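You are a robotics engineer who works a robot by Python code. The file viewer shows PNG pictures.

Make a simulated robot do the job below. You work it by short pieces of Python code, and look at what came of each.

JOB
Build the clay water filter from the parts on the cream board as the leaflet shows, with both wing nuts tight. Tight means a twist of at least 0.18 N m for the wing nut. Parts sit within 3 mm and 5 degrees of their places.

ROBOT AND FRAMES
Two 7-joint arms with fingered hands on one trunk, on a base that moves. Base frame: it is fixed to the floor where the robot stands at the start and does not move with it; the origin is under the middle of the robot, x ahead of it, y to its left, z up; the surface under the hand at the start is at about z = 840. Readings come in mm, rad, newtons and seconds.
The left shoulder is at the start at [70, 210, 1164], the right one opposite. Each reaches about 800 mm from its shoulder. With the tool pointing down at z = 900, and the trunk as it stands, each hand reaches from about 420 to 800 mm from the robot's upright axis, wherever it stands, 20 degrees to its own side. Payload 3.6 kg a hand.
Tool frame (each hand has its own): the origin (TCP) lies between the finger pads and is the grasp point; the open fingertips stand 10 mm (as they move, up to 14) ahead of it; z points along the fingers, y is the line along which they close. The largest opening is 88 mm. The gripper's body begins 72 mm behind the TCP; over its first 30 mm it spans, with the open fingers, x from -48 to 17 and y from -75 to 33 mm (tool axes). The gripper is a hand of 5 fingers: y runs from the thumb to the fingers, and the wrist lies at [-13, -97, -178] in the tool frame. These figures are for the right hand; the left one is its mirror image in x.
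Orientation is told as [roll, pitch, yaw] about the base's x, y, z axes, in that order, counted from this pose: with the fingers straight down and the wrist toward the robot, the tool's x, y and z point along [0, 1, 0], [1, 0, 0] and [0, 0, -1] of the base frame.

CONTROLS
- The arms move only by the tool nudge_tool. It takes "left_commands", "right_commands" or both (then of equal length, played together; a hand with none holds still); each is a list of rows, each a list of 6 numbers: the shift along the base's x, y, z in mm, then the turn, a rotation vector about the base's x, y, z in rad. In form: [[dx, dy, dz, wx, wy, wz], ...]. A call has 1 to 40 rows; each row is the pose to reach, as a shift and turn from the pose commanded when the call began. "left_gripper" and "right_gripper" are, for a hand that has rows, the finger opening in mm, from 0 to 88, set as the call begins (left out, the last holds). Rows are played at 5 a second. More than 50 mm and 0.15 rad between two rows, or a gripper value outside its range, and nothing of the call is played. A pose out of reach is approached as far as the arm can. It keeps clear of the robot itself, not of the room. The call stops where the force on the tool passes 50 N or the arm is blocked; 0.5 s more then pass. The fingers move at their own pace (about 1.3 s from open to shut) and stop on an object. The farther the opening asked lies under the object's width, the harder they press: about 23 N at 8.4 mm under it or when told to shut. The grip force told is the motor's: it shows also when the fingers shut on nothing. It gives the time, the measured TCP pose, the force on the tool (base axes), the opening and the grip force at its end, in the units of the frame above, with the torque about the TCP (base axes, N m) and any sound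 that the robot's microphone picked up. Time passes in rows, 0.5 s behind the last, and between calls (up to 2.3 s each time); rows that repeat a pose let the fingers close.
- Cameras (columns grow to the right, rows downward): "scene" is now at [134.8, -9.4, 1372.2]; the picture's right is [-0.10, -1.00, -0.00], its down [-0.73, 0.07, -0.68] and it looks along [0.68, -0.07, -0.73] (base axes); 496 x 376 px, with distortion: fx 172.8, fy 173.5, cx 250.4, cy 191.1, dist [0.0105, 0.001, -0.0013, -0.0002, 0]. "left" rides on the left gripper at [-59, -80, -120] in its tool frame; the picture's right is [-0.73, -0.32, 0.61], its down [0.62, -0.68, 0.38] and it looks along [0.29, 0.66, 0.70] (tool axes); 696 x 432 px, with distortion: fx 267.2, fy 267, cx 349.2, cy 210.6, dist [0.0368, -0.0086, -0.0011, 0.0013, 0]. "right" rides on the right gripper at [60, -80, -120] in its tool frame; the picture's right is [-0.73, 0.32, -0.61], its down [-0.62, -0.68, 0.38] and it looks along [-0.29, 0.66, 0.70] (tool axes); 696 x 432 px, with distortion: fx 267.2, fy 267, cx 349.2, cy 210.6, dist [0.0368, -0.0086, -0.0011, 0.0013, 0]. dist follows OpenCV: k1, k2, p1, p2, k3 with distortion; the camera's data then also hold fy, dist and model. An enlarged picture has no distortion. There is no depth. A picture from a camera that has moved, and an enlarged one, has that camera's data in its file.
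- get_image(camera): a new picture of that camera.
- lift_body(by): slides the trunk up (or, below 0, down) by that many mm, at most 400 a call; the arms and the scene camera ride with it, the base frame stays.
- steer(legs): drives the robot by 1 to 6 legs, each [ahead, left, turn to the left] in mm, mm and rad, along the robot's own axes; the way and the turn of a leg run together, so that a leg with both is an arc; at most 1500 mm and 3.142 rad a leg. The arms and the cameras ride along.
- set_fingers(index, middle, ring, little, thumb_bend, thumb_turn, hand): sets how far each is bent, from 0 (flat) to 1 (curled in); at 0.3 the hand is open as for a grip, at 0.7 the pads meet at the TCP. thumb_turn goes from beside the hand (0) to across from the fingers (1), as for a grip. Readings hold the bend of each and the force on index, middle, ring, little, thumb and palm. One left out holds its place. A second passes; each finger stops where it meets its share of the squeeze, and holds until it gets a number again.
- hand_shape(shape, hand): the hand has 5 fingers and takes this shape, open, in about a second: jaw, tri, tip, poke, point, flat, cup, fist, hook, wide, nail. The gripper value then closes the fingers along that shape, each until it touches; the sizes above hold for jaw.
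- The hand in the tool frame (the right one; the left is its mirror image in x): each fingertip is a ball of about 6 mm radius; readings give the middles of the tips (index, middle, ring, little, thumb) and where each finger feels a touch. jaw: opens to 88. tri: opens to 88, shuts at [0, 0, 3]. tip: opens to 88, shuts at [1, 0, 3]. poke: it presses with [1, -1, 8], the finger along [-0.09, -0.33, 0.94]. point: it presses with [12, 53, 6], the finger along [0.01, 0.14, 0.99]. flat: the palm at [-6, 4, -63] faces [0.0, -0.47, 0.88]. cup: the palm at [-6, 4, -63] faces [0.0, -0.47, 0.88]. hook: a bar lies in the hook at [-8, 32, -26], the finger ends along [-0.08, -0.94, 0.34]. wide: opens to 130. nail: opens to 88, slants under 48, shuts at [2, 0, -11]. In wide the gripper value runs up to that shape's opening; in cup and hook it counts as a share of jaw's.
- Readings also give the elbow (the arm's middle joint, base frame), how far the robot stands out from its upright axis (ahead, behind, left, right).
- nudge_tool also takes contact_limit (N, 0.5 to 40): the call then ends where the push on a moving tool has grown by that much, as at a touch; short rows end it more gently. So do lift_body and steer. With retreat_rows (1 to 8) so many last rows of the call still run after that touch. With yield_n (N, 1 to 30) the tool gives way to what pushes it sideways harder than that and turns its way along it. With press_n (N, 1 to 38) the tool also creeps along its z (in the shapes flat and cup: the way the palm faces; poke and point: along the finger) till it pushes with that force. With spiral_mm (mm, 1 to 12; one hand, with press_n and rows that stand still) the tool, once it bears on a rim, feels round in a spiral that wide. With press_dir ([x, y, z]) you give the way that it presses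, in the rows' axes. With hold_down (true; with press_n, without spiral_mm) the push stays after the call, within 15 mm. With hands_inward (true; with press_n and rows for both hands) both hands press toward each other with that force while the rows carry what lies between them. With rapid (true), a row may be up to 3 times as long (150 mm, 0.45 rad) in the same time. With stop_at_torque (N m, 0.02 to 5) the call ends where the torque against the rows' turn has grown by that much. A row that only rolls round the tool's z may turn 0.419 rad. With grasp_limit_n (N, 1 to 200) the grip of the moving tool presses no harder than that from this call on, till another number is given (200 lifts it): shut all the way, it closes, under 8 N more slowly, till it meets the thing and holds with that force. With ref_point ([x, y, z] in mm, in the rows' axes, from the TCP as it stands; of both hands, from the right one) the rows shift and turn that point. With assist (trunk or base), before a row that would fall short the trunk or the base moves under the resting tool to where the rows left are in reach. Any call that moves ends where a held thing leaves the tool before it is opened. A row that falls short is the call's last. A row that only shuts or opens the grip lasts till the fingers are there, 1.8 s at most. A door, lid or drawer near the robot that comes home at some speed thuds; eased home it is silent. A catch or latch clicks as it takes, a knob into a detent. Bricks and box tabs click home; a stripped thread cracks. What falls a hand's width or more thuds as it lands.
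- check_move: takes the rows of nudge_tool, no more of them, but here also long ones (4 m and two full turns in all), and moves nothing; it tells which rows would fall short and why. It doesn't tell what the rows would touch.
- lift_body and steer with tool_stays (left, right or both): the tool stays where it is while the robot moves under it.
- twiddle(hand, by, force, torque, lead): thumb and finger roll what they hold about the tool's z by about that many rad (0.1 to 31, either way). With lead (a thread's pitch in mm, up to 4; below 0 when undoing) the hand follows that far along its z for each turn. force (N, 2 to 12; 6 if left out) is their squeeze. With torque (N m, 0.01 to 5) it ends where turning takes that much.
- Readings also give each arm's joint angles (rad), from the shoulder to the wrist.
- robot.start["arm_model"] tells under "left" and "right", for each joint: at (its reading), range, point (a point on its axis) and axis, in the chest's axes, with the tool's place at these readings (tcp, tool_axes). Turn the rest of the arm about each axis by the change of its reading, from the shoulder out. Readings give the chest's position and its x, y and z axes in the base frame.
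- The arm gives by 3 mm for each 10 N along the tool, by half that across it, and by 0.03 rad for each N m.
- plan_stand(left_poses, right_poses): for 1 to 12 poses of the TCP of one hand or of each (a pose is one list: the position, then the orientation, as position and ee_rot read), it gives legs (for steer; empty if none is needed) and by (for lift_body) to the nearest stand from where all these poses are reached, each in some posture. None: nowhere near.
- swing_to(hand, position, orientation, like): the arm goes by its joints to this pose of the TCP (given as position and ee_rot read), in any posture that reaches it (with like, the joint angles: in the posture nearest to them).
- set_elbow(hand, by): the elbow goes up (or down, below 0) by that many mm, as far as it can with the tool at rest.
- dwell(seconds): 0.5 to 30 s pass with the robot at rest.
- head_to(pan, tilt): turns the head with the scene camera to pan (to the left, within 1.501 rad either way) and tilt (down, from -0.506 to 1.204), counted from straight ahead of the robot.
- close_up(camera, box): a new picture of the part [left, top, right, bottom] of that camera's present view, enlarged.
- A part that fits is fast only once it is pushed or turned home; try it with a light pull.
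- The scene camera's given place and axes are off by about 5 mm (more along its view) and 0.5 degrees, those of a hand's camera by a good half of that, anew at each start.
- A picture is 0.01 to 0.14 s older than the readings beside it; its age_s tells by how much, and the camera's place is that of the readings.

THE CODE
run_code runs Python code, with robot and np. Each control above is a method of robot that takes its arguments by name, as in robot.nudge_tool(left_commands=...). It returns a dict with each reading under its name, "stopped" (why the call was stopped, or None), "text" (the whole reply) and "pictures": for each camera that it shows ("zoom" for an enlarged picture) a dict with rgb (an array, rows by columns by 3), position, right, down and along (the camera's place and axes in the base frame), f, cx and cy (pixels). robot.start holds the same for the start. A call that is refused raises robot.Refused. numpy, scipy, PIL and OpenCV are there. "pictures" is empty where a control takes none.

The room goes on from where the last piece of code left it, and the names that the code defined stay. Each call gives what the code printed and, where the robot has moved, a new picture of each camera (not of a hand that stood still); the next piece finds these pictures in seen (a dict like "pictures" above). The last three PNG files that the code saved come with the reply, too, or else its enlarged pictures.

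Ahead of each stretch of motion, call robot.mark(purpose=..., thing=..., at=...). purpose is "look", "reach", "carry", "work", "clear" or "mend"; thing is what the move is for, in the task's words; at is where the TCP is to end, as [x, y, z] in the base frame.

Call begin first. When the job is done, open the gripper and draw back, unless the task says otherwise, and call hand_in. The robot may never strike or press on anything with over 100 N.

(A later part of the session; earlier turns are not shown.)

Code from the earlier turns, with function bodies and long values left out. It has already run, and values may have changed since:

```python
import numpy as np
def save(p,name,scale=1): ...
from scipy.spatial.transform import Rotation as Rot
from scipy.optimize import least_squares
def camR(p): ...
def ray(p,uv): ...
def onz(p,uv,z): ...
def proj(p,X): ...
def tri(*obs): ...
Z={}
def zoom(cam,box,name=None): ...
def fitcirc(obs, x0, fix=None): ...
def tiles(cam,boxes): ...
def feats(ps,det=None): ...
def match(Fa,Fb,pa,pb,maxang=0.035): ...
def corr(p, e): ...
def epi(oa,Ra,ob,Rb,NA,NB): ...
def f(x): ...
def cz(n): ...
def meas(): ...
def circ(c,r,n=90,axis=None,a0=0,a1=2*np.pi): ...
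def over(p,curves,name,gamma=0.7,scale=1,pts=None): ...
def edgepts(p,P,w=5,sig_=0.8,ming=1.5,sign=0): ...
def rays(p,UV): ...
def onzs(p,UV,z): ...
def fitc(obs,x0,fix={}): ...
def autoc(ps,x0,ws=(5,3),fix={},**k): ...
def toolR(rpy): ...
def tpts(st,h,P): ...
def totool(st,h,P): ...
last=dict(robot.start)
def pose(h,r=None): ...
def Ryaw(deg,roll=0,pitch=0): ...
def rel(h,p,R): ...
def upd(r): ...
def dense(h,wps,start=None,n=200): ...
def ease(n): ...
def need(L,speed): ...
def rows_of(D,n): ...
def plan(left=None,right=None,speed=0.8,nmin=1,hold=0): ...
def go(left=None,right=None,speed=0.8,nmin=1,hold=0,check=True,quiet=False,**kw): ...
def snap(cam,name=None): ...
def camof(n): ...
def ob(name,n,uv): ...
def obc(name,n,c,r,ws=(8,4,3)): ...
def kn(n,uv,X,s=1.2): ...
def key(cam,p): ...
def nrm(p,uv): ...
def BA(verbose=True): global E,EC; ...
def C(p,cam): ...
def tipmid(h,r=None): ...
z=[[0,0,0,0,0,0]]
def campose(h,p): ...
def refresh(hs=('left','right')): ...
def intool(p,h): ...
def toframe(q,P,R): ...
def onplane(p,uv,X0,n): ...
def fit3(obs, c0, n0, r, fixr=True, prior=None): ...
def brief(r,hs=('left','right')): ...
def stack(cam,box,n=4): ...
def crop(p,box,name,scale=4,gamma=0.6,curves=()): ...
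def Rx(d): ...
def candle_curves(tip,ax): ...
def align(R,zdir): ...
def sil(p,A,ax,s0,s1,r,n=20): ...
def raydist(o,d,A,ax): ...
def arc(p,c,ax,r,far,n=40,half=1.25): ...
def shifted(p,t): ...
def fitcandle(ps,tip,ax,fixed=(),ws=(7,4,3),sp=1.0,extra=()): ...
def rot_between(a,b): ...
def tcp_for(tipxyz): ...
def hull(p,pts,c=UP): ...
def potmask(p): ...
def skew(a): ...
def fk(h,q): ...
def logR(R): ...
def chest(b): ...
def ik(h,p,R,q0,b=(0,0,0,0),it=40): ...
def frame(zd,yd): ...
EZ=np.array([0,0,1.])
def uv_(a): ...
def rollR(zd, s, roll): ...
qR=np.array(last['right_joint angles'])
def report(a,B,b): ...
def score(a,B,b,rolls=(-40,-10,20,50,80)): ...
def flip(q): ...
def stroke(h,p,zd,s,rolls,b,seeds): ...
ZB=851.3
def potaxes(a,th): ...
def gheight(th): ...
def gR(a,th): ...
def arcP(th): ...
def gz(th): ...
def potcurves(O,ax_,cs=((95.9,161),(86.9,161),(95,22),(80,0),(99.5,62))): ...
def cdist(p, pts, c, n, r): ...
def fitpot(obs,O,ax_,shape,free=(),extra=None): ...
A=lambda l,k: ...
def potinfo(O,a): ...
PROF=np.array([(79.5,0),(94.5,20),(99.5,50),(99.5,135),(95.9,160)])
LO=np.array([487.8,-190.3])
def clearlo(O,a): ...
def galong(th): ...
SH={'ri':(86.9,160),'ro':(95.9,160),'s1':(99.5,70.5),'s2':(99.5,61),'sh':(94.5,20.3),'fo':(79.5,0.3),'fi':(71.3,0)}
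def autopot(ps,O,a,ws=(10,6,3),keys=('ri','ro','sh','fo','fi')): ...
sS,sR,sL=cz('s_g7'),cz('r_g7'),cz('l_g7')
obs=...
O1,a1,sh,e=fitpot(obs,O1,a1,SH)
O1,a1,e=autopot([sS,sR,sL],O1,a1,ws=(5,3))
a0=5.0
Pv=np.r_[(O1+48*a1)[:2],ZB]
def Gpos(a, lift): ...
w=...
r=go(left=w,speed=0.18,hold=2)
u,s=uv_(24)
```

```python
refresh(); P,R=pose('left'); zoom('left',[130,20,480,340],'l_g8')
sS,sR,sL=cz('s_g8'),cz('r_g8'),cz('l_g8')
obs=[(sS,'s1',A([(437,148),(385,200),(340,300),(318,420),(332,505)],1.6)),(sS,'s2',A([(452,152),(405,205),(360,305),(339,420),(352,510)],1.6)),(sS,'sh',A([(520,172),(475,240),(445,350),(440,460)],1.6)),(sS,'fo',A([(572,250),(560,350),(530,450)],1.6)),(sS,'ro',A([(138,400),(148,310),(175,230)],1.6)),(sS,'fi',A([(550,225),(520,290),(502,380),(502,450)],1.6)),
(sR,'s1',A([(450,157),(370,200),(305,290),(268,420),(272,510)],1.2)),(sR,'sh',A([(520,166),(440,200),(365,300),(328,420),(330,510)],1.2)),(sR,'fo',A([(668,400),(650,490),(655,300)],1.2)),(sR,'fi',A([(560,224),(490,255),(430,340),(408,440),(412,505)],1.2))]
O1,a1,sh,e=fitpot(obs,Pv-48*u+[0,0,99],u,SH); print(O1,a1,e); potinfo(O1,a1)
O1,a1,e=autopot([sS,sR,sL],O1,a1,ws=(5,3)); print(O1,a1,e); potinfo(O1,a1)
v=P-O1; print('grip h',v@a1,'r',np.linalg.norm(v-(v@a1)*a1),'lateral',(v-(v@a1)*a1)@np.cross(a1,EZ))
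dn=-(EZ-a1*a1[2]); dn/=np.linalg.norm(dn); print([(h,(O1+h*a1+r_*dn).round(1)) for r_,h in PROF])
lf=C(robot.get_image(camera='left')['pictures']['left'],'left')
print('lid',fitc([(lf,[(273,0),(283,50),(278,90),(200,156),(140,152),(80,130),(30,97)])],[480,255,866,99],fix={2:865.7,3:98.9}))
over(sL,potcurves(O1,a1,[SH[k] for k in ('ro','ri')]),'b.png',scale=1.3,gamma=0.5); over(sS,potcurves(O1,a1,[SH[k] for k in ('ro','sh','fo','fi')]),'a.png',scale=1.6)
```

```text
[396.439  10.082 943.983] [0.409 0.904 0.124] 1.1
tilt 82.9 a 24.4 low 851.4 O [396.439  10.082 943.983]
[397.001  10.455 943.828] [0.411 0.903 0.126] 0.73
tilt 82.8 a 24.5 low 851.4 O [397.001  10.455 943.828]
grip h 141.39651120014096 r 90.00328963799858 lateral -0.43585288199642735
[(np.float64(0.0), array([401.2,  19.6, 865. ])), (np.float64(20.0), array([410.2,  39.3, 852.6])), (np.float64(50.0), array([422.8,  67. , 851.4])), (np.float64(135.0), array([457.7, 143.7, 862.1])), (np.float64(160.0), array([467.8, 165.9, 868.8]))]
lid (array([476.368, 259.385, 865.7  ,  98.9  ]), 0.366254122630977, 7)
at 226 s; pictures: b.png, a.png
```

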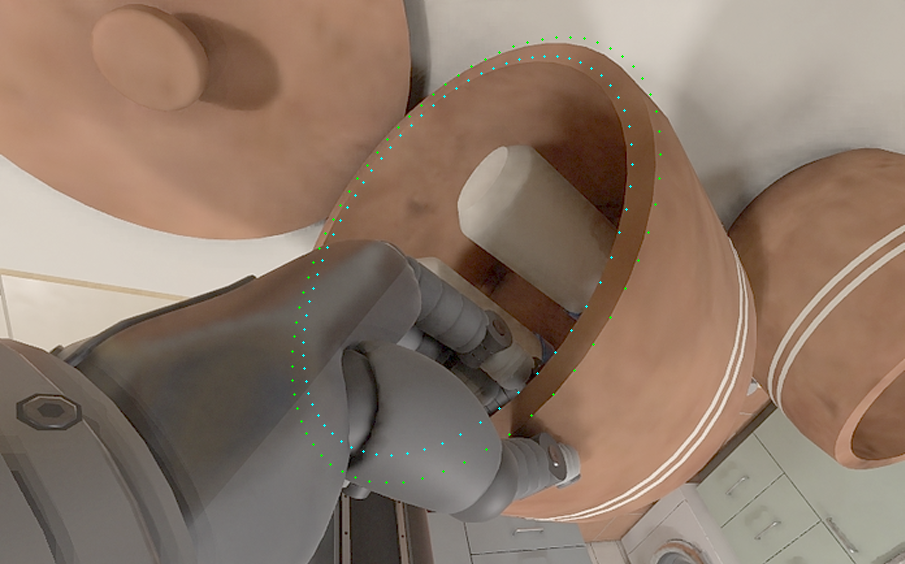

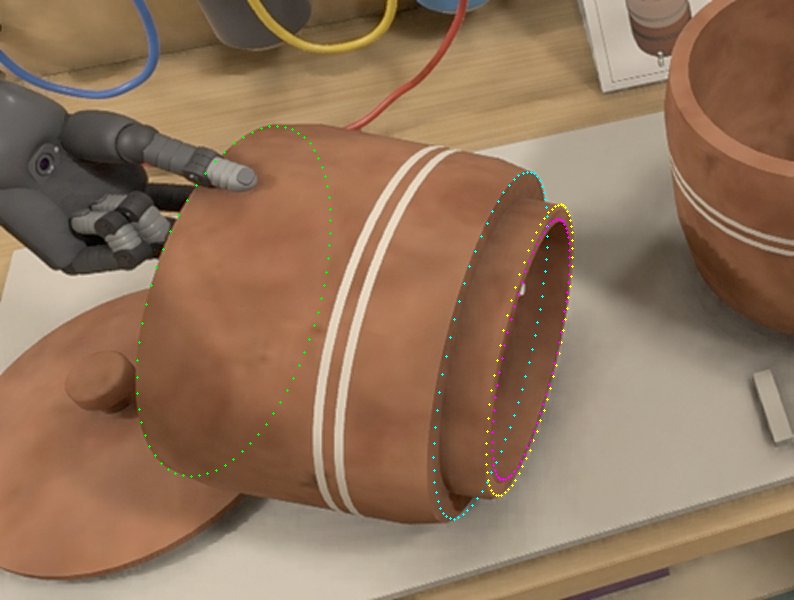

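```python
robot.mark(purpose='mend',thing='upper pot',at=[448,128,1045])
u,s=uv_(24.3); Ps=np.array([410.2,39.3,0]); GR=np.array([-96.5,141.])
def Gp(Ps,th,dz=0): return Ps+galong(th)*u+[0,0,ZB+gheight(th)+dz]
print(Gp(Ps,82.8),P)
Ps2=Ps-21*u
w=[(Gp(Ps,78),gR(24.3,76)),(Gp(Ps,68,0.5),gR(24.3,63)),(Gp(Ps,58,2.5),gR(24.3,52)),(Gp(Ps-8*u,57,7),gR(24.3,50)),(Gp(Ps2,57,6),gR(24.3,50))]
r=go(left=w,speed=0.22,hold=2); print(r['left_fingertips'])
refresh(); P,R=pose('left')
zoom('scene',[140,160,250,255],'s_g9'); zoom('left',[240,40,560,380],'l_g9'); zoom('right',[190,230,450,432],'r_g9')
rad,ax_=potaxes(24.3,57.2); O=P+99*rad-141*ax_
O1,a1,e=autopot([cz('s_g9'),cz('r_g9'),cz('l_g9')],O,ax_,ws=(14,10,6,3)); print(O1,a1,e); potinfo(O1,a1)
dn=-(EZ-a1*a1[2]); dn/=np.linalg.norm(dn); print('shoulder low',O1+20*a1+94.5*dn,'target',Ps2,'clear',clearlo(O1,a1))
v=P-O1; print('grip h',v@a1,'r',np.linalg.norm(v-(v@a1)*a1),'lateral',(v-(v@a1)*a1)@np.cross(a1,EZ))
for n,fn,sc in (('s_g9','a.png',1.6),('l_g9','b.png',1.2),('r_g9','c.png',1.2)): over(cz(n),potcurves(O1,a1,[SH[k] for k in ('ro','sh','fo')]),fn,scale=sc)
```

```text
[ 449.754  126.901 1057.16 ] [ 450.08  127.96 1050.92]
25 rows
left pos [403.7, 19.7, 1078.5] rpy [ 0.9 49.9 66.5] F [0.5, 0.0, -17.8] M [0.12, 0.03, 0.03] w 0.0 g 23.0 ff [16.0, 14.4, 0.1, 0.0, 16.2, 0.0]
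  | left_touch: [[-11.2, 6.7, 4.1], [7.0, 7.5, 4.8], -, -, [-0.4, -2.5, 1.8]]
[[-10.8, 8.2, 4.3], [7.2, 10.0, 6.3], [20.9, -4.1, -54.5], [30.7, -3.9, -59.7], [-0.5, -5.9, 2.4]]
[377.899 -43.642 920.749] [0.363 0.769 0.527] 0.64
tilt 58.2 a 25.3 low 851.0 O [377.899 -43.642 920.749]
shoulder low [406.403  16.764 850.971] target [401.558  20.161   0.   ] clear 11.162274946578393
grip h 142.93217319790486 r 97.63605627428363 lateral -4.574908464666058
at 231 s; pictures: scene, left, a.png, b.png, c.png
```

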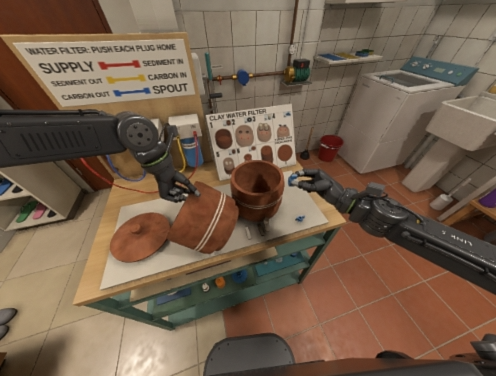

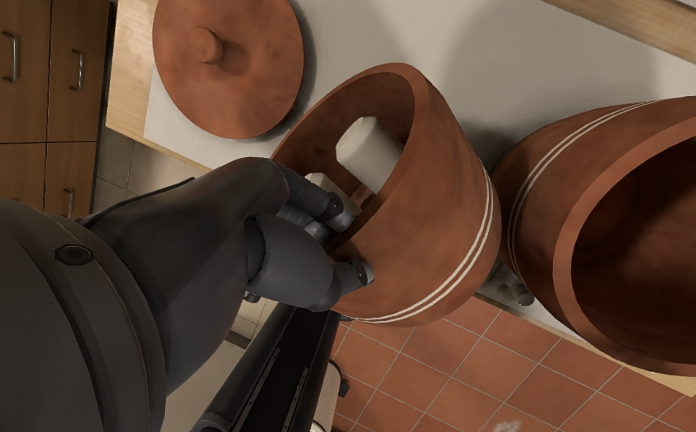

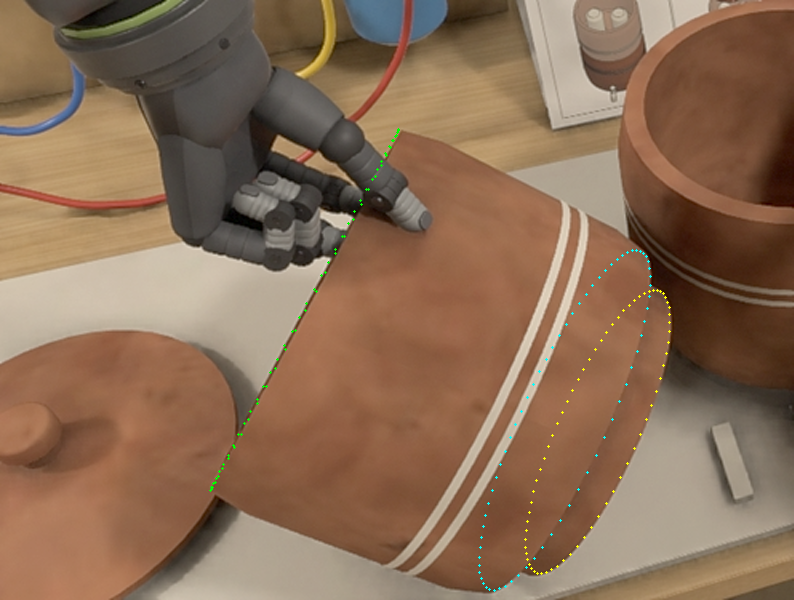

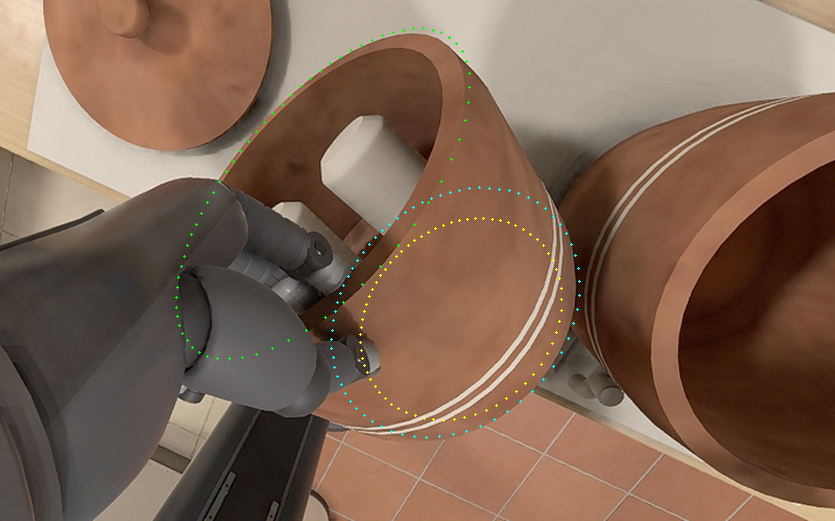

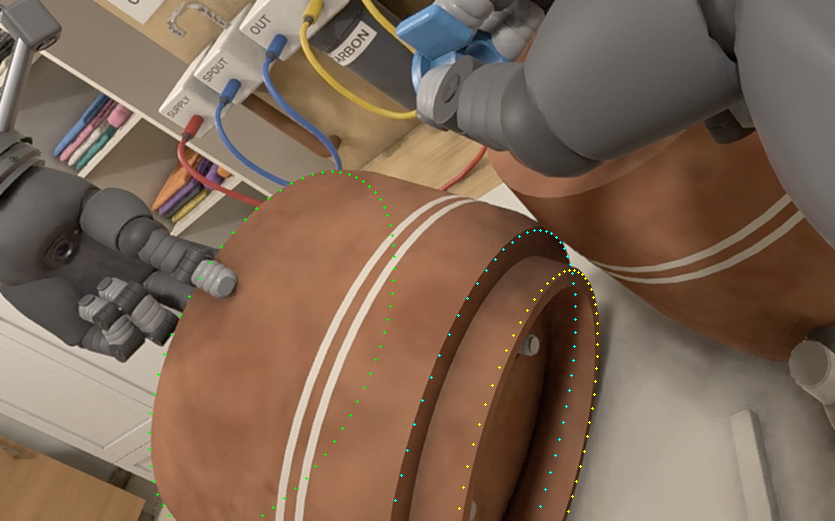

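```python
u,s=uv_(25); GR=np.array([-98,142.5]); Pg=P.copy()
def Gq(th,dz): return Pg+(galong(th)-galong(58))*u+[0,0,gheight(th)-gheight(58)-dz]
w=[(Gq(58.3,2.5),gR(24.5,51)),(Gq(66,3.5),gR(24.5,59)),(Gq(74,3.5),gR(24.5,67.5)),(Gq(82,4),gR(24.5,76)),(Gq(89,5),gR(24.5,84))]
print([q[0].round(1) for q in w])
r=go(left=w,speed=0.2,hold=3); print(r['left_fingertips'])
def potnow(O,a,boxes=([130,160,250,265],[150,20,520,360],[170,250,420,432]),ws=(14,10,6,3),show=True):
    zoom('scene',boxes[0],'s_t'); zoom('left',boxes[1],'l_t'); zoom('right',boxes[2],'r_t')
    O,a,e=autopot([cz('s_t'),cz('r_t'),cz('l_t')],O,a,ws=ws); print(e,end=' '); potinfo(O,a)
    if show:
        for n,fn,sc in (('s_t','a.png',1.6),('l_t','b.png',1.2),('r_t','c.png',1.2)): over(cz(n),potcurves(O,a,[SH[k] for k in ('ro','sh','fo','fi')]),fn,scale=sc)
    return O,a
O1,a1=potnow(np.array([406.4,16.8,950])-20*u,u)
```

```text
[array([ 403.5,   23.1, 1076.4]), array([ 416.4,   50.8, 1072.9]), array([ 429.5,   79. , 1066.1]), array([ 442.1,  106. , 1055.2]), array([ 452.6,  128.6, 1044.8])]
26 rows
left pos [453.7, 127.6, 1045.8] rpy [-1.5 84.3 64.7] F [1.6, 1.4, -5.3] M [0.12, 0.1, -0.03] w 0.0 g 22.7 ff [14.6, 12.2, 0.0, 0.0, 22.8, 0.1]
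  | left_touch: [[-10.5, 6.1, 3.8], [7.0, 5.1, 5.7], -, -, [-1.0, -2.1, 1.2]]
[[-12.1, 8.4, 3.8], [7.6, 10.0, 4.3], [20.9, -4.1, -54.5], [30.7, -3.9, -59.7], [-1.6, -6.5, 1.8]]
0.56 tilt 89.9 a 21.6 low 850.3 O [401.564  -2.601 949.724]
at 237 s; pictures: scene, left, a.png, b.png, c.png
```

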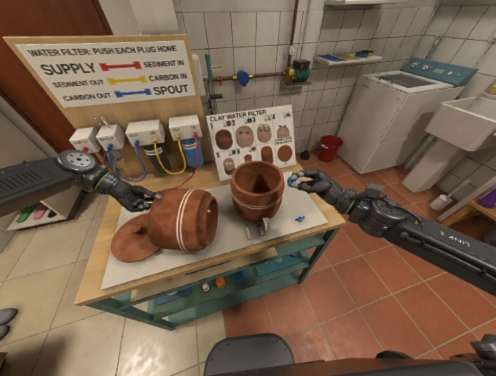

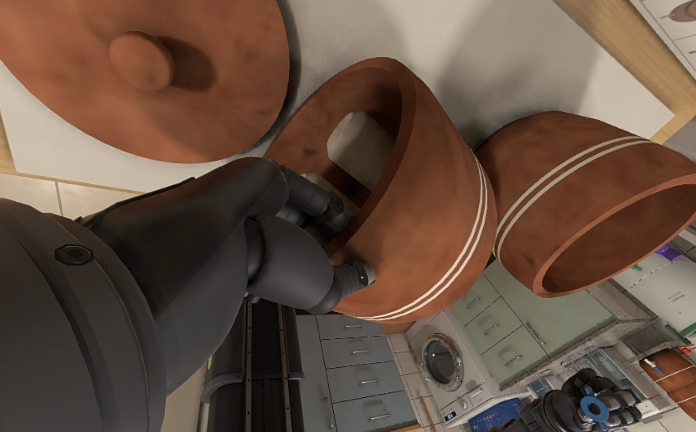

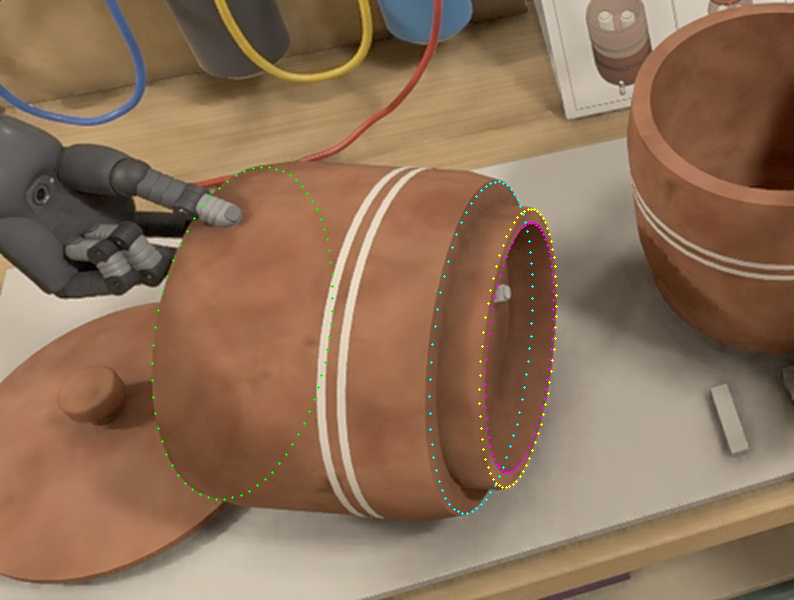

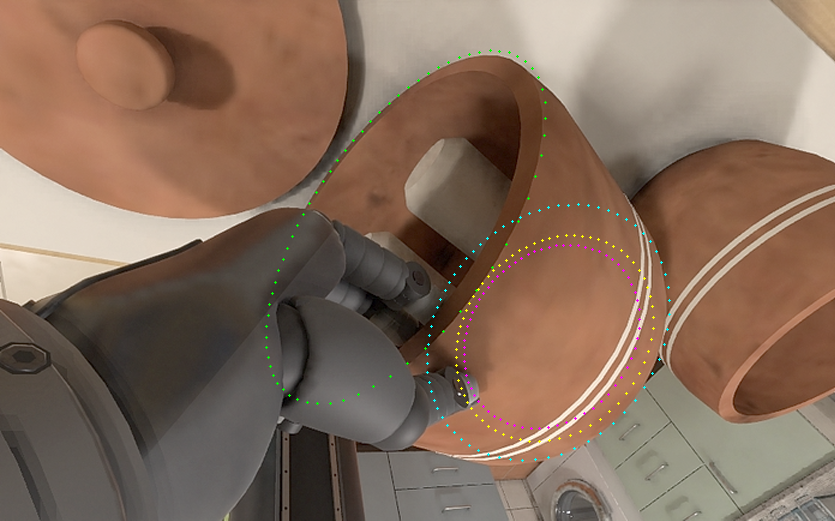

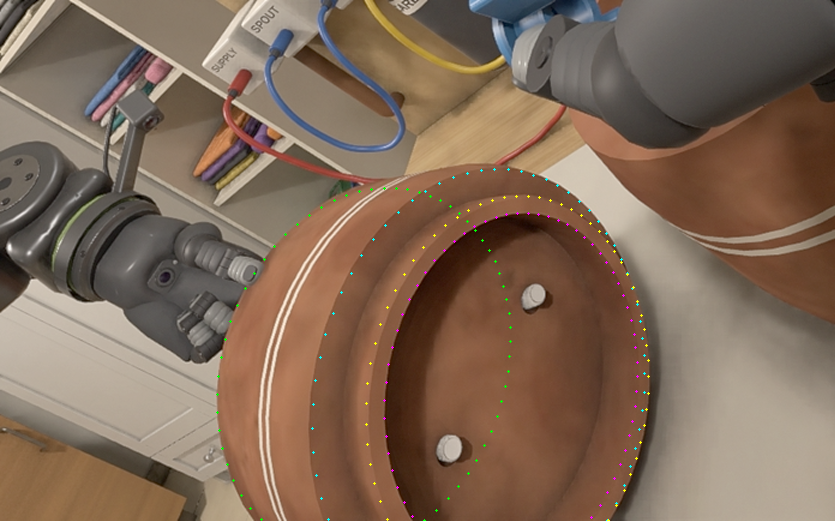

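```python
robot.mark(purpose='clear',thing='upper pot',at=[480,195,1030])
r=upd(robot.nudge_tool(left_commands=[[0,0,-1,0,0,0]]+[[0,0,-2,0,0,0]]*4,left_gripper=24)); brief(r)
O1,a1=potnow(O1,a1)
```

```text
left pos [452.3, 126.0, 1043.9] rpy [-2.8 84.5 63.3] F [-0.7, -0.2, -0.7] M [0.01, 0.0, 0.0] w 25.1 g 0.1 ff [0.1, 0.0, 0.0, 0.0, 0.0, 0.0]
right pos [328.6, -230.7, 1130.8] rpy [ 89.8   0.2 -19.9] F [0.0, 0.4, -0.1] M [0.02, 0.01, 0.04] w 7.8 g 18.0 ff [2.2, 17.2, 0.0, 0.0, 18.8, 0.0]
  | right_touch: [[6.9, 1.8, 2.5], [-6.5, 7.2, 3.3], -, -, [-0.4, -7.6, 2.0]]
0.64 tilt 90.4 a 21.1 low 849.7 O [402.005  -2.764 950.16 ]
at 239 s; pictures: scene, left, a.png, b.png, c.png
```

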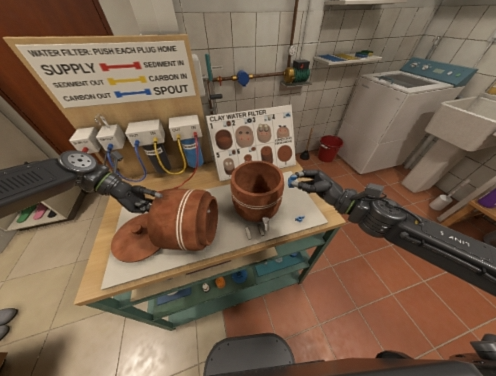

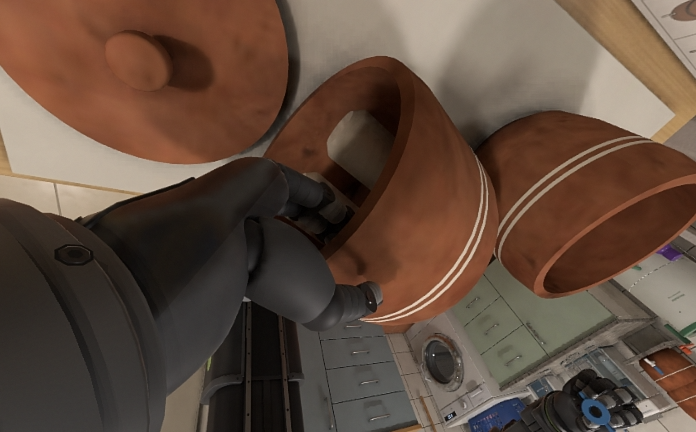

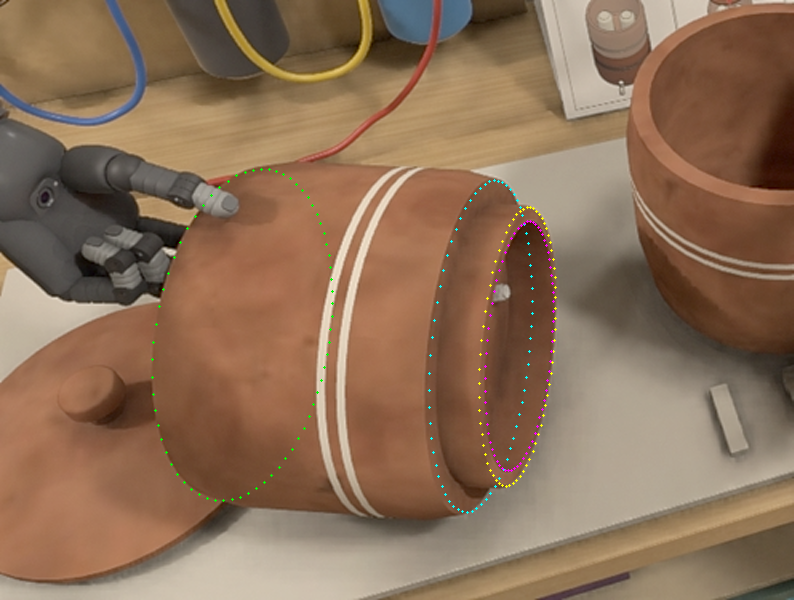

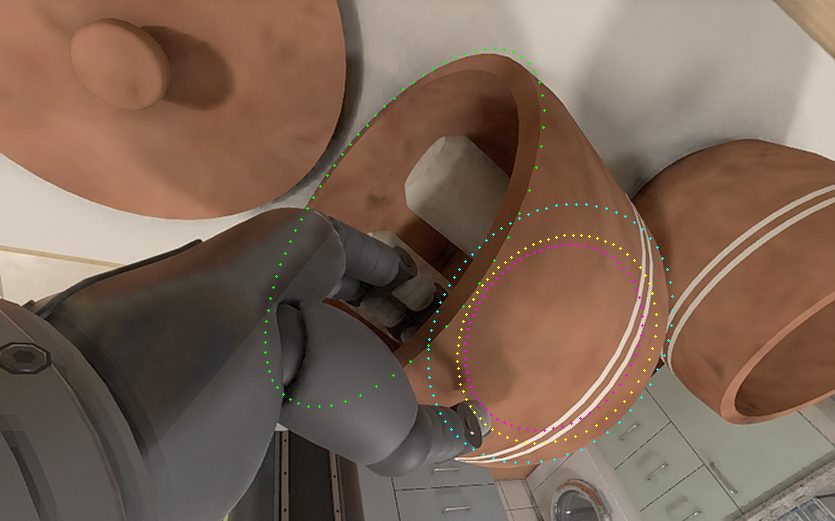

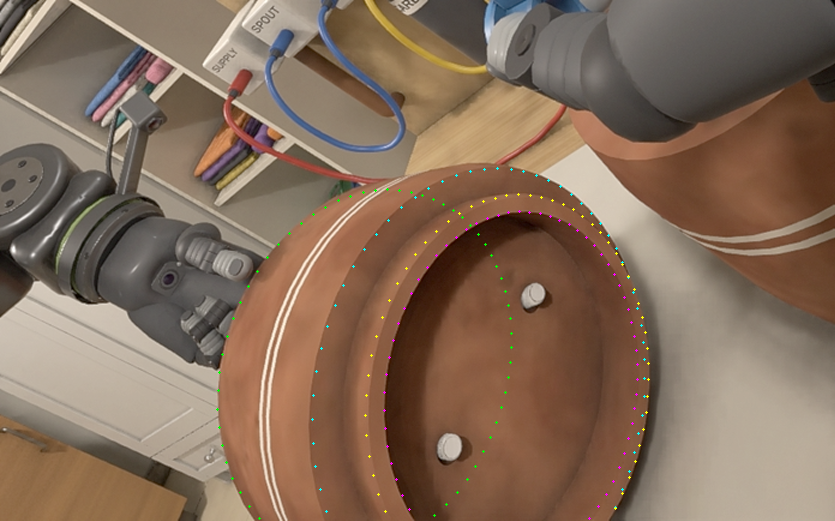

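```python
refresh()
zoom('right',[255,325,371,415],'r_st'); zoom('scene',[170,180,253,242],'s_st'); zoom('left',[290,90,430,230],'l_dm'); zoom('left',[540,360,656,432],'l_nut'); zoom('scene',[265,150,348,212],'s_n6'); zoom('right',[295,195,411,300],'r_n6')
over(cz('r_st'),[],'a.png',gamma=0.5); over(cz('l_dm'),[],'b.png',gamma=0.45); over(cz('s_st'),[],'c.png',gamma=0.6,scale=1.6)
```

```text
at 239 s; pictures: a.png, b.png, c.png
```

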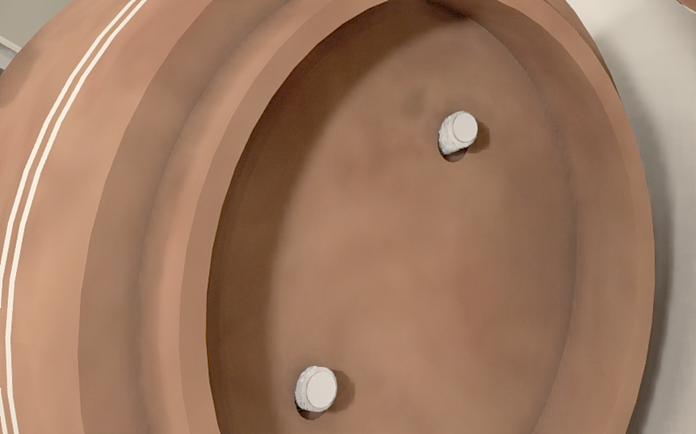

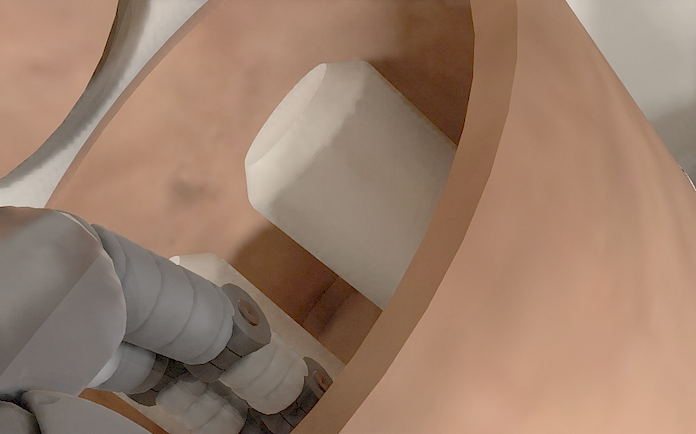

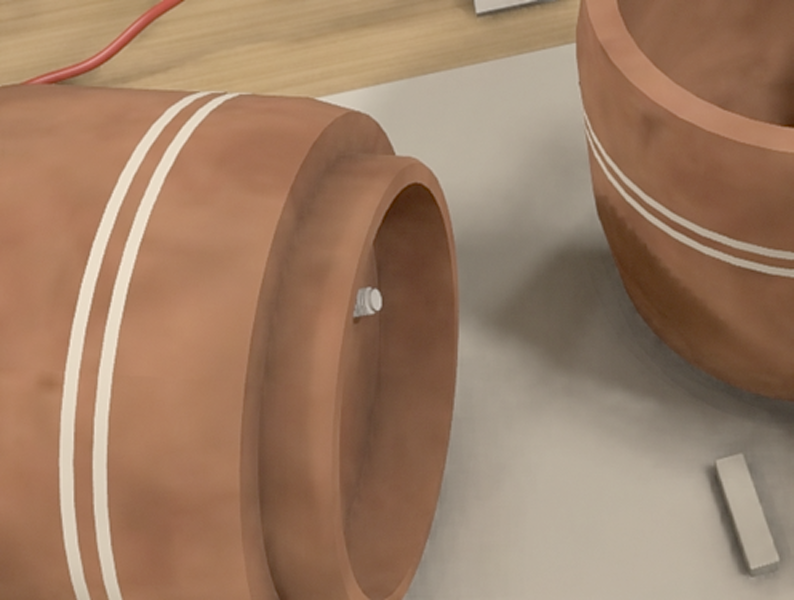

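```python
def potframe(O,a):
    s_=np.cross(a,EZ); s_/=np.linalg.norm(s_); return np.c_[s_,a,np.cross(s_,a)]   # columns: s, axis, up
Fp=potframe(O1,a1); inpot=lambda X:(np.array(X)-O1)@Fp
tipF,e=tri((cz('r_st'),(464,128)),(cz('s_st'),np.array([376,299])/1.6)); print('far tip',inpot(tipF),e)
for hh in (20,25): print(hh,'near tip',inpot(onplane(cz('r_st'),[(321,387)],O1+hh*a1,a1)))
for hh in (30,33,36): print(hh,'holes',inpot(onplane(cz('r_st'),[(453,144),(311,398)],O1+hh*a1,a1)))
for hh in (138,143): print(hh,'dome',inpot(onplane(cz('l_dm'),[(287,116)],O1+hh*a1,a1)))
print('floor edge',[np.linalg.norm(inpot(onplane(cz('r_st'),[(577,230),(565,160),(560,360)],O1+hh*a1,a1))[:,[0,2]],axis=1) for hh in (28,33,38)])
over(cz('l_nut'),[],'a.png'); over(cz('r_n6'),[],'b.png',gamma=0.6); crop(cz('s_n6'),[110,100,330,270],'c.png',scale=3.5,gamma=0.6)
```

```text
far tip [39.224 19.346 -3.952] [0.4, 0.4]
20 near tip [[-36.63   20.     10.907]]
25 near tip [[-36.194  25.      7.982]]
30 holes [[ 36.17   30.     -9.024]
 [-39.032  30.      6.818]]
33 holes [[ 36.979  33.    -10.887]
 [-38.795  33.      5.077]]
36 holes [[ 37.788  36.    -12.749]
 [-38.559  36.      3.335]]
138 dome [[ 30.293 138.    -39.074]]
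143 dome [[ 31.779 143.    -28.892]]
floor edge [array([71.625, 71.118, 70.797]), array([75.615, 74.81 , 74.693]), array([79.61 , 78.529, 78.601])]
at 239 s; pictures: a.png, b.png, c.png
```

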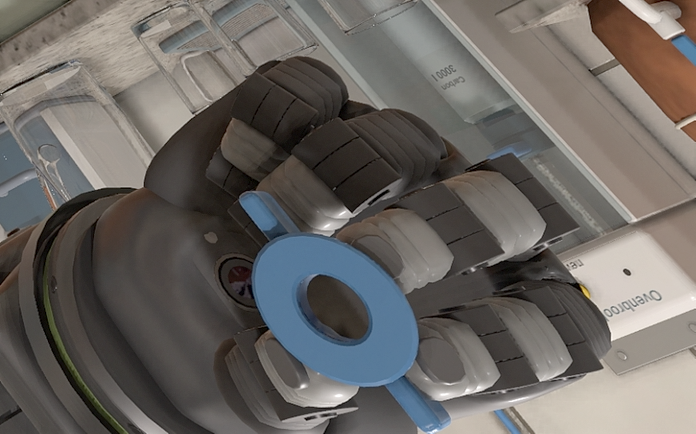

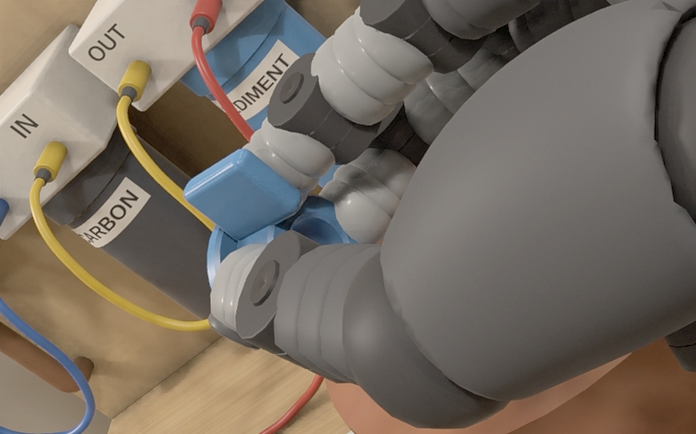

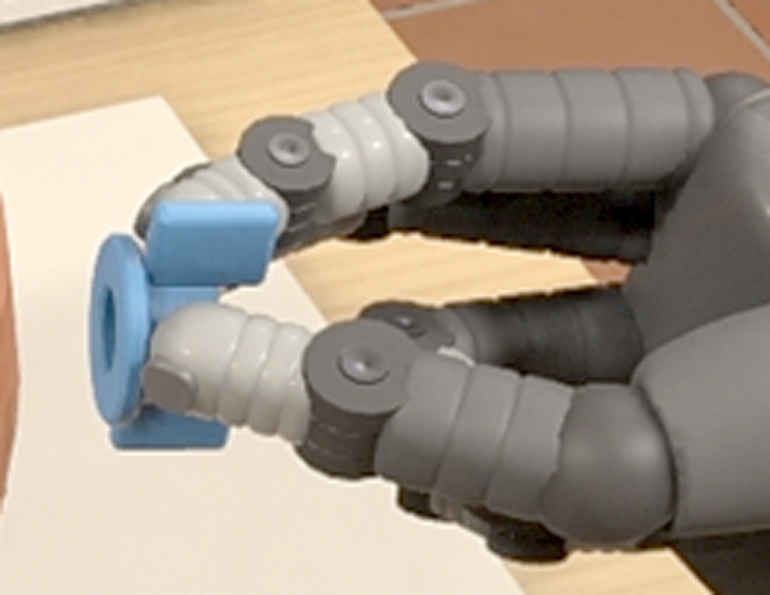

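```python
def fitnut(circs,pts,c0,R0,nps,sp=0.8):
    # circs: (i,pic,uvs,r,h); pts: (i,pic,uv,local xyz,sigma); nut z points from flange face to wings
    def f(x):
        c=x[:3]; R=Rot.from_rotvec(x[3:6]).as_matrix()@R0; T_=np.vstack([np.zeros(3),x[6:].reshape(-1,3)]); res=[x[6:]/sp]
        for i,p,uv,r_,h in circs: res.append(cdist(shifted(p,T_[i]),uv,c+h*R[:,2],R[:,2],r_)/0.25)
        for i,p,uv,X,sg in pts:
            o,d=ray(p,uv); res.append(np.cross(d,c+R@np.array(X)-o-T_[i])/sg)
        return np.concatenate(res)
    s_=least_squares(f,np.r_[c0,np.zeros(3+3*(nps-1))],x_scale=np.r_[1,1,1,.05,.05,.05,np.ones(3*(nps-1))]); x=s_.x
    return x[:3],Rot.from_rotvec(x[3:6]).as_matrix()@R0,x[6:].reshape(-1,3),float(np.sqrt(np.mean(s_.fun**2)))
P,R=pose('right'); pr=intool(Z['r_n6'],'right'); psn=toframe(cz('s_n6'),P,R); pln=toframe(cz('l_nut'),P,R)
cs=lambda l:np.array(l)/3.5+[110,100]-0.36
circs=[(1,psn,cs([(117,235),(113,426),(90,335),(96,270),(94,385)]),11.8,0.3),(2,pln,[(253,290),(275,243),(310,232),(360,253),(400,292),(418,340),(405,372),(370,386),(320,372),(275,337)],12,0.6),(2,pln,[(297,295),(320,274),(350,285),(372,320),(355,343),(315,330)],5.6,0),(0,pr,[(208,262),(213,232),(209,285)],12,0.6)]
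pts=[(0,pr,(243,155),(19.5,0,18),0.6),(0,pr,(189,194),(19.5,0,4.6),0.6),(1,psn,cs((156,208)),(19.5,0,4.6),0.7),(1,psn,cs((273,208)),(19.5,0,18),0.7),(1,psn,cs((117,441)),(-19.5,0,4.6),1.0),(1,psn,cs((222,443)),(-19.5,0,18),1.0),(2,pln,(249,199),(-19.5,0,4.6),0.6),(2,pln,(432,423),(19.5,0,4.6),0.6)]
cN,RN,Tn,e=fitnut(circs,pts,[-4,-1,9],np.diag([1,-1,-1.]),3); print(cN,RN,Tn,e,sep='\n')
def nutcurves(c,R):
    out=[circ(c,12,30,R[:,2]),circ(c+12*R[:,2],8.7,24,R[:,2]),circ(c,5.3,16,R[:,2])]; wv=[]
    for sg in (1,-1):
        for yy in (-1.6,1.6): wv+= [[sg*19.7,yy,zz] for zz in np.linspace(4.3,18.3,6)]+[[sg*xx,yy,18.3] for xx in np.linspace(9,19.7,4)]
    return out+[c+np.array(wv)@R.T]
over(pr,nutcurves(cN,RN),'a.png',gamma=0.6); over(shifted(pln,Tn[1]),nutcurves(cN,RN),'b.png'); crop(shifted(psn,Tn[0]),[110,100,330,270],'c.png',scale=3.5,gamma=0.6,curves=nutcurves(cN,RN))
```

```text
[-5.294 -2.038 10.382]
[[ 1.     0.027  0.01 ]
 [ 0.026 -0.998  0.049]
 [ 0.011 -0.048 -0.999]]
[[-0.92  -1.134 -1.064]
 [-0.387  1.829  0.154]]
0.8257617986400667
at 239 s; pictures: a.png, b.png, c.png
```

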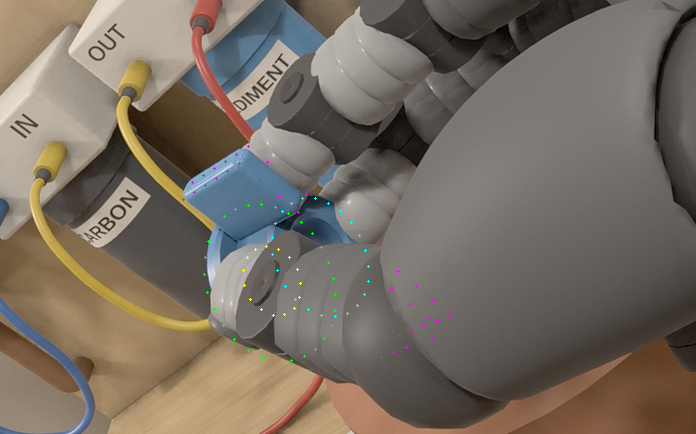

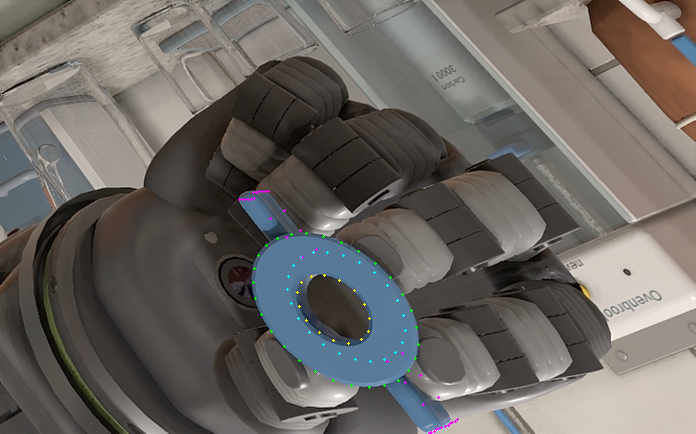

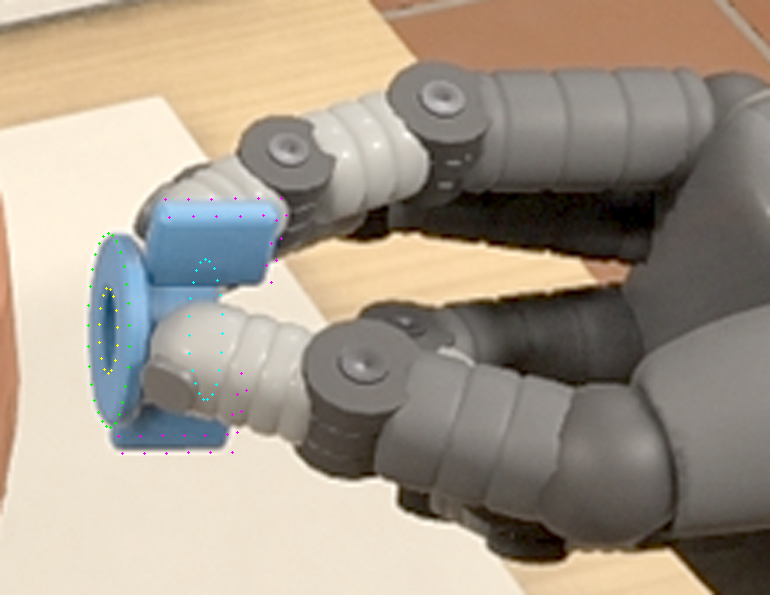

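```python
u=a1.copy(); u[2]=0; u/=np.linalg.norm(u); s=np.cross(u,EZ)
Fp=potframe(O1,u); W=lambda v:O1+Fp@np.array(v,float)
b_now=(-86,12,-11.8,66)
HS=[((0,-12,-20),12),((0,-30,-50),14),((8,30,-30),8),((-8,30,-30),8),((8,20,-62),11),((-12,20,-62),11),((-36,16,-60),11),((-33,22,-38),8),((0,-5,-80),17),((-30,-5,-80),17),((0,-30,-98),18),((-28,-30,-98),18),((-13,-56,-124),35),((-13,-80,-155),36),((-13,-97,-178),43),((63,-87,-127),17),((67,-95,-137),17)]
def clear(h,p,R,Pj=None):
    sg=1 if h=='right' else -1
    X=np.array([p+R@(np.array(c)*[sg,1,1]) for c,_ in HS]); rr=np.array([r_ for _,r_ in HS],float)
    if Pj is not None: X=np.vstack([X,np.linspace(Pj[5],Pj[3],6)]); rr=np.r_[rr,[43,42,42,44,48,52]]
    dl=np.hypot(np.maximum(np.linalg.norm(X[:,:2]-LO,axis=1)-100.5,0),np.maximum(X[:,2]-1022,0))-rr
    dt=np.hypot(np.maximum(310-X[:,0],0),np.maximum(X[:,2]-851.5,0))-rr
    dk=np.min([np.linalg.norm(X-c,axis=1)-rr-12 for c in ([369,-187,908],[354,-188,882],[380,-188,890])],0)
    return dl.min(),dt.min(),dk.min()
for nm,v in (('near',(-38.5,15,7.7)),('far',(37,15,-8))):
    for seed in (qR,flip(qR)):
        q=seed; out=[]
        for i,roll in enumerate(range(-60,121,15)):
            R=rollR(u,s,roll); p=W(v)-R@cN
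            q,e,mg,j,Pj=ik('right',p,R,q,b_now,it=50 if i==0 else 16); c=clear('right',p,R,Pj); out.append(f'{roll}:{mg-e/30:.2f}j{j+1}/{c[0]:.0f},{c[1]:.0f},{c[2]:.0f}')
            if roll==-30: q30=q.copy(); el=Pj[3]
        print(nm,q30.round(2),el.round(),'\n   ',' '.join(out))
print(last['right_joint angles'])
```

```text
near [-0.04  0.05 -0.52  1.67  2.35 -0.41 -1.12] [ -48. -212.  923.] 
    -60:0.38j2/62,6,48 -45:0.40j2/64,28,68 -30:0.46j2/67,43,85 -15:0.55j5/72,56,95 0:0.48j5/74,65,102 15:0.31j5/72,61,107 30:0.15j5/71,60,110 45:0.07j5/71,61,110 60:0.13j5/66,64,109 75:0.15j3/39,67,105 90:0.25j3/11,66,100 105:0.50j3/-17,64,93 120:0.49j5/-17,64,83
near [-0.17 -0.44 -0.02  1.65 -1.55  0.92 -3.3 ] [-50. -76. 952.] 
    -60:-13.75j7/62,-12,28 -45:-10.78j7/64,19,56 -30:-7.24j7/67,43,81 -15:-1.95j7/72,56,95 0:0.44j2/74,65,102 15:0.34j2/72,61,107 30:0.22j5/71,60,110 45:0.21j5/71,61,110 60:0.32j5/66,64,109 75:0.37j6/39,67,105 90:0.40j6/11,66,100 105:0.43j6/-17,64,93 120:0.43j6/-17,64,83
far [ 0.16 -0.   -0.43  1.37  2.38 -0.54 -1.12] [  18. -209.  933.] 
    -60:0.33j2/-4,-38,-15 -45:0.35j2/-0,-25,-4 -30:0.40j2/4,-5,11 -15:0.51j2/10,19,27 0:0.52j5/12,43,40 15:0.38j5/10,45,46 30:0.24j5/10,44,51 45:0.21j5/10,45,55 60:0.26j3/10,48,58 75:0.33j3/-1,51,61 90:0.54j5/-18,51,62 105:0.51j5/-36,48,63 120:0.48j5/-37,48,62
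far [ 0.12 -0.43  0.15  1.34 -1.52  0.97 -3.3 ] [ 27. -99. 955.] 
    -60:-15.37j7/-11,-43,-20 -45:-11.79j7/-0,-30,-16 -30:-7.95j7/4,-8,4 -15:-3.06j7/10,19,26 0:0.36j7/12,43,40 15:0.41j2/10,45,46 30:0.39j5/10,44,51 45:0.39j5/10,45,55 60:0.44j6/10,48,58 75:0.40j6/-1,51,61 90:0.40j6/-18,51,62 105:0.39j6/-36,48,63 120:0.36j6/-37,48,62
[0.105, 1.271, -0.38, 2.281, -0.279, 0.002, 3.019]
at 239 s; pictures: none, as the robot has not moved
```

```python
def rpy(R): return Rot.from_matrix(R@toolR([0,0,0]).T).as_euler('xyz')
def jointpath(h,q0,q1,b=None,n=15):
    c,Rb=chest(b or b_now); out=[]
    for t in np.linspace(0,1,n):
        x,R,P,A_=fk(h,np.array(q0)*(1-t)+np.array(q1)*t); p=Rb@x+c; R=Rb@R; cl=clear(h,p,R,P@Rb.T+c)
        dp=(p-O1)@Fp; out.append((p.round(),np.round(cl),round(dp[1])))
    return out
R_=rollR(u,s,-45); p_=W((-38.5,-45,12))-R_@cN
q1,e,mg,j,Pj=ik('right',p_,R_,[-0.04,0.05,-0.52,1.67,2.35,-0.41,-1.12],b_now); print(q1.round(2),mg,e,p_,Pj[3])
for o in jointpath('right',last['right_joint angles'],q1): print(*o)
RLc=rollR(-u,s,42); pre=W((-40,178,-12))
print(robot.check_move(left_commands=[rel('left',pose('left')[0]+45*u,pose('left')[1]),rel('left',pre+15*u+[0,0,30],rollR(-u,s,55)),rel('left',pre,RLc),rel('left',W((-38.5,117,7.7)),RLc)])['text'])
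```

```text
[-0.1   0.08 -0.33  1.67  2.33 -0.72 -1.26] 0.4788646098265904 3.63888837646946e-13 [343.997 -39.737 967.345] [ -64.163 -220.577  923.043]
[ 328. -227. 1134.] [ 99. 236. 193.] -236
[ 345. -238. 1119.] [ 85. 222. 185.] -240
[ 359. -246. 1097.] [ 69. 203. 172.] -242
[ 371. -250. 1070.] [ 55. 180. 156.] -242
[ 378. -248. 1040.] [ 37. 155. 129.] -238
[ 381. -240. 1009.] [ 22. 128.  99.] -228
[ 380. -224.  980.] [  9. 103.  67.] -214
[ 376. -203.  955.] [-1. 80. 37.] -196
[ 369. -176.  937.] [-6. 63. 15.] -174
[ 361. -148.  925.] [-2. 52. -6.] -150
[ 353. -119.  922.] [  9.  50. -13.] -126
[347. -92. 926.] [20. 47.  5.] -103
[343. -69. 936.] [28. 45. 23.] -83
[342. -51. 951.] [36. 43. 40.] -67
[344. -40. 967.] [43. 43. 54.] -55
every row is in reach
left fingertips at the last pose, as now bent (base frame): [[426.0, 108.0, 952.0], [417.0, 112.0, 941.0], [409.0, 168.0, 947.0], [405.0, 175.0, 941.0], [396.0, 121.0, 971.0]]
at 239 s; pictures: scene
```

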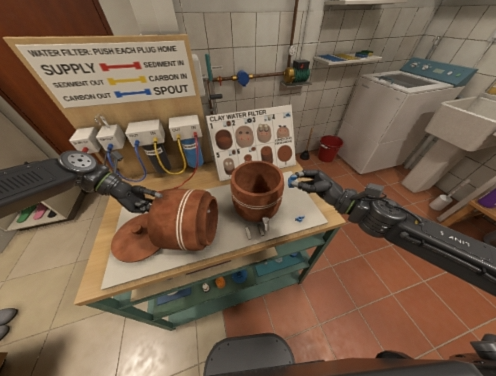

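```python
for p_,ro in (([295,-100,1050],-25),([280,-130,1070],-15)):
    R_=rollR(u,s,ro)
    q1,e,mg,j,Pj=ik('right',p_,R_,[-0.04,0.05,-0.52,1.67,2.35,-0.41,-1.12],b_now); print(q1.round(2),round(mg,2),j,Pj[3].round())
    for o in jointpath('right',last['right_joint angles'],q1,n=8): print('  ',*o)
```

```text
[-0.2   0.54 -0.4   2.22  2.24 -0.18 -0.58] 0.29 3 [-115. -346.  962.]
   [ 328. -227. 1134.] [ 99. 236. 193.] -236
   [ 330. -216. 1115.] [ 81. 217. 173.] -225
   [ 329. -202. 1093.] [ 65. 197. 150.] -212
   [ 326. -184. 1072.] [ 54. 179. 127.] -196
   [ 319. -162. 1056.] [ 51. 164. 110.] -178
   [ 310. -138. 1046.] [ 55. 155. 103.] -160
   [ 301. -117. 1045.] [ 63. 153. 104.] -143
   [ 295. -100. 1050.] [ 72. 155. 113.] -129
[-0.19  0.81 -0.42  2.36  2.26  0.03 -0.28] 0.15 3 [-119. -413. 1010.]
   [ 328. -227. 1134.] [ 99. 236. 193.] -236
   [ 320. -211. 1121.] [ 88. 223. 177.] -223
   [ 313. -195. 1109.] [ 81. 212. 163.] -212
   [ 306. -180. 1099.] [ 78. 202. 153.] -201
   [ 299. -167. 1091.] [ 78. 194. 145.] -190
   [ 292. -154. 1083.] [ 79. 188. 140.] -181
   [ 286. -142. 1076.] [ 83. 183. 137.] -172
   [ 280. -130. 1070.] [ 88. 179. 135.] -163
at 239 s; pictures: none, as the robot has not moved
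```

```python
robot.mark(purpose='reach',thing='candle',at=list(W((-39,119,-8))))
refresh(); p0,R0=pose('left')
r=go(left=[(p0+40*u,R0),(pre+12*u+[0,0,50],rollR(-u,s,62)),(pre,RLc)],speed=0.55)
r=upd(robot.nudge_tool(left_commands=z*2,left_gripper=62)) if False else r
refresh(); zoom('left',[270,130,600,432],'l_d2'); zoom('scene',[110,175,215,265],'s_d2')
q=cz('l_d2')
def droop(hs,hu,tipH=19.3,ang=12): 
    ax=Fp@np.array([0,np.cos(np.radians(ang)),-np.sin(np.radians(ang))]); return W((hs,36,hu))-ax*(36-tipH),ax
over(q,candle_curves(*droop(-38.5,7.7))[1:]+candle_curves(*droop(37,-8))[3:]+[circ(O1+160*a1,86.9,70,a1)],'a.png',gamma=0.45,scale=1.3); over(cz('s_d2'),[],'b.png',scale=1.6,gamma=0.6)
```

```text
14 rows
left pos [431.7, 174.5, 938.7] rpy [-89.5  42.3 -20.6] F [-0.4, 0.7, -0.5] M [0.01, 0.01, -0.04] w 25.1 g 0.0 ff [0.0, 0.0, 0.0, 0.0, 0.0, 0.1]
at 243 s; pictures: scene, left, a.png, b.png
```

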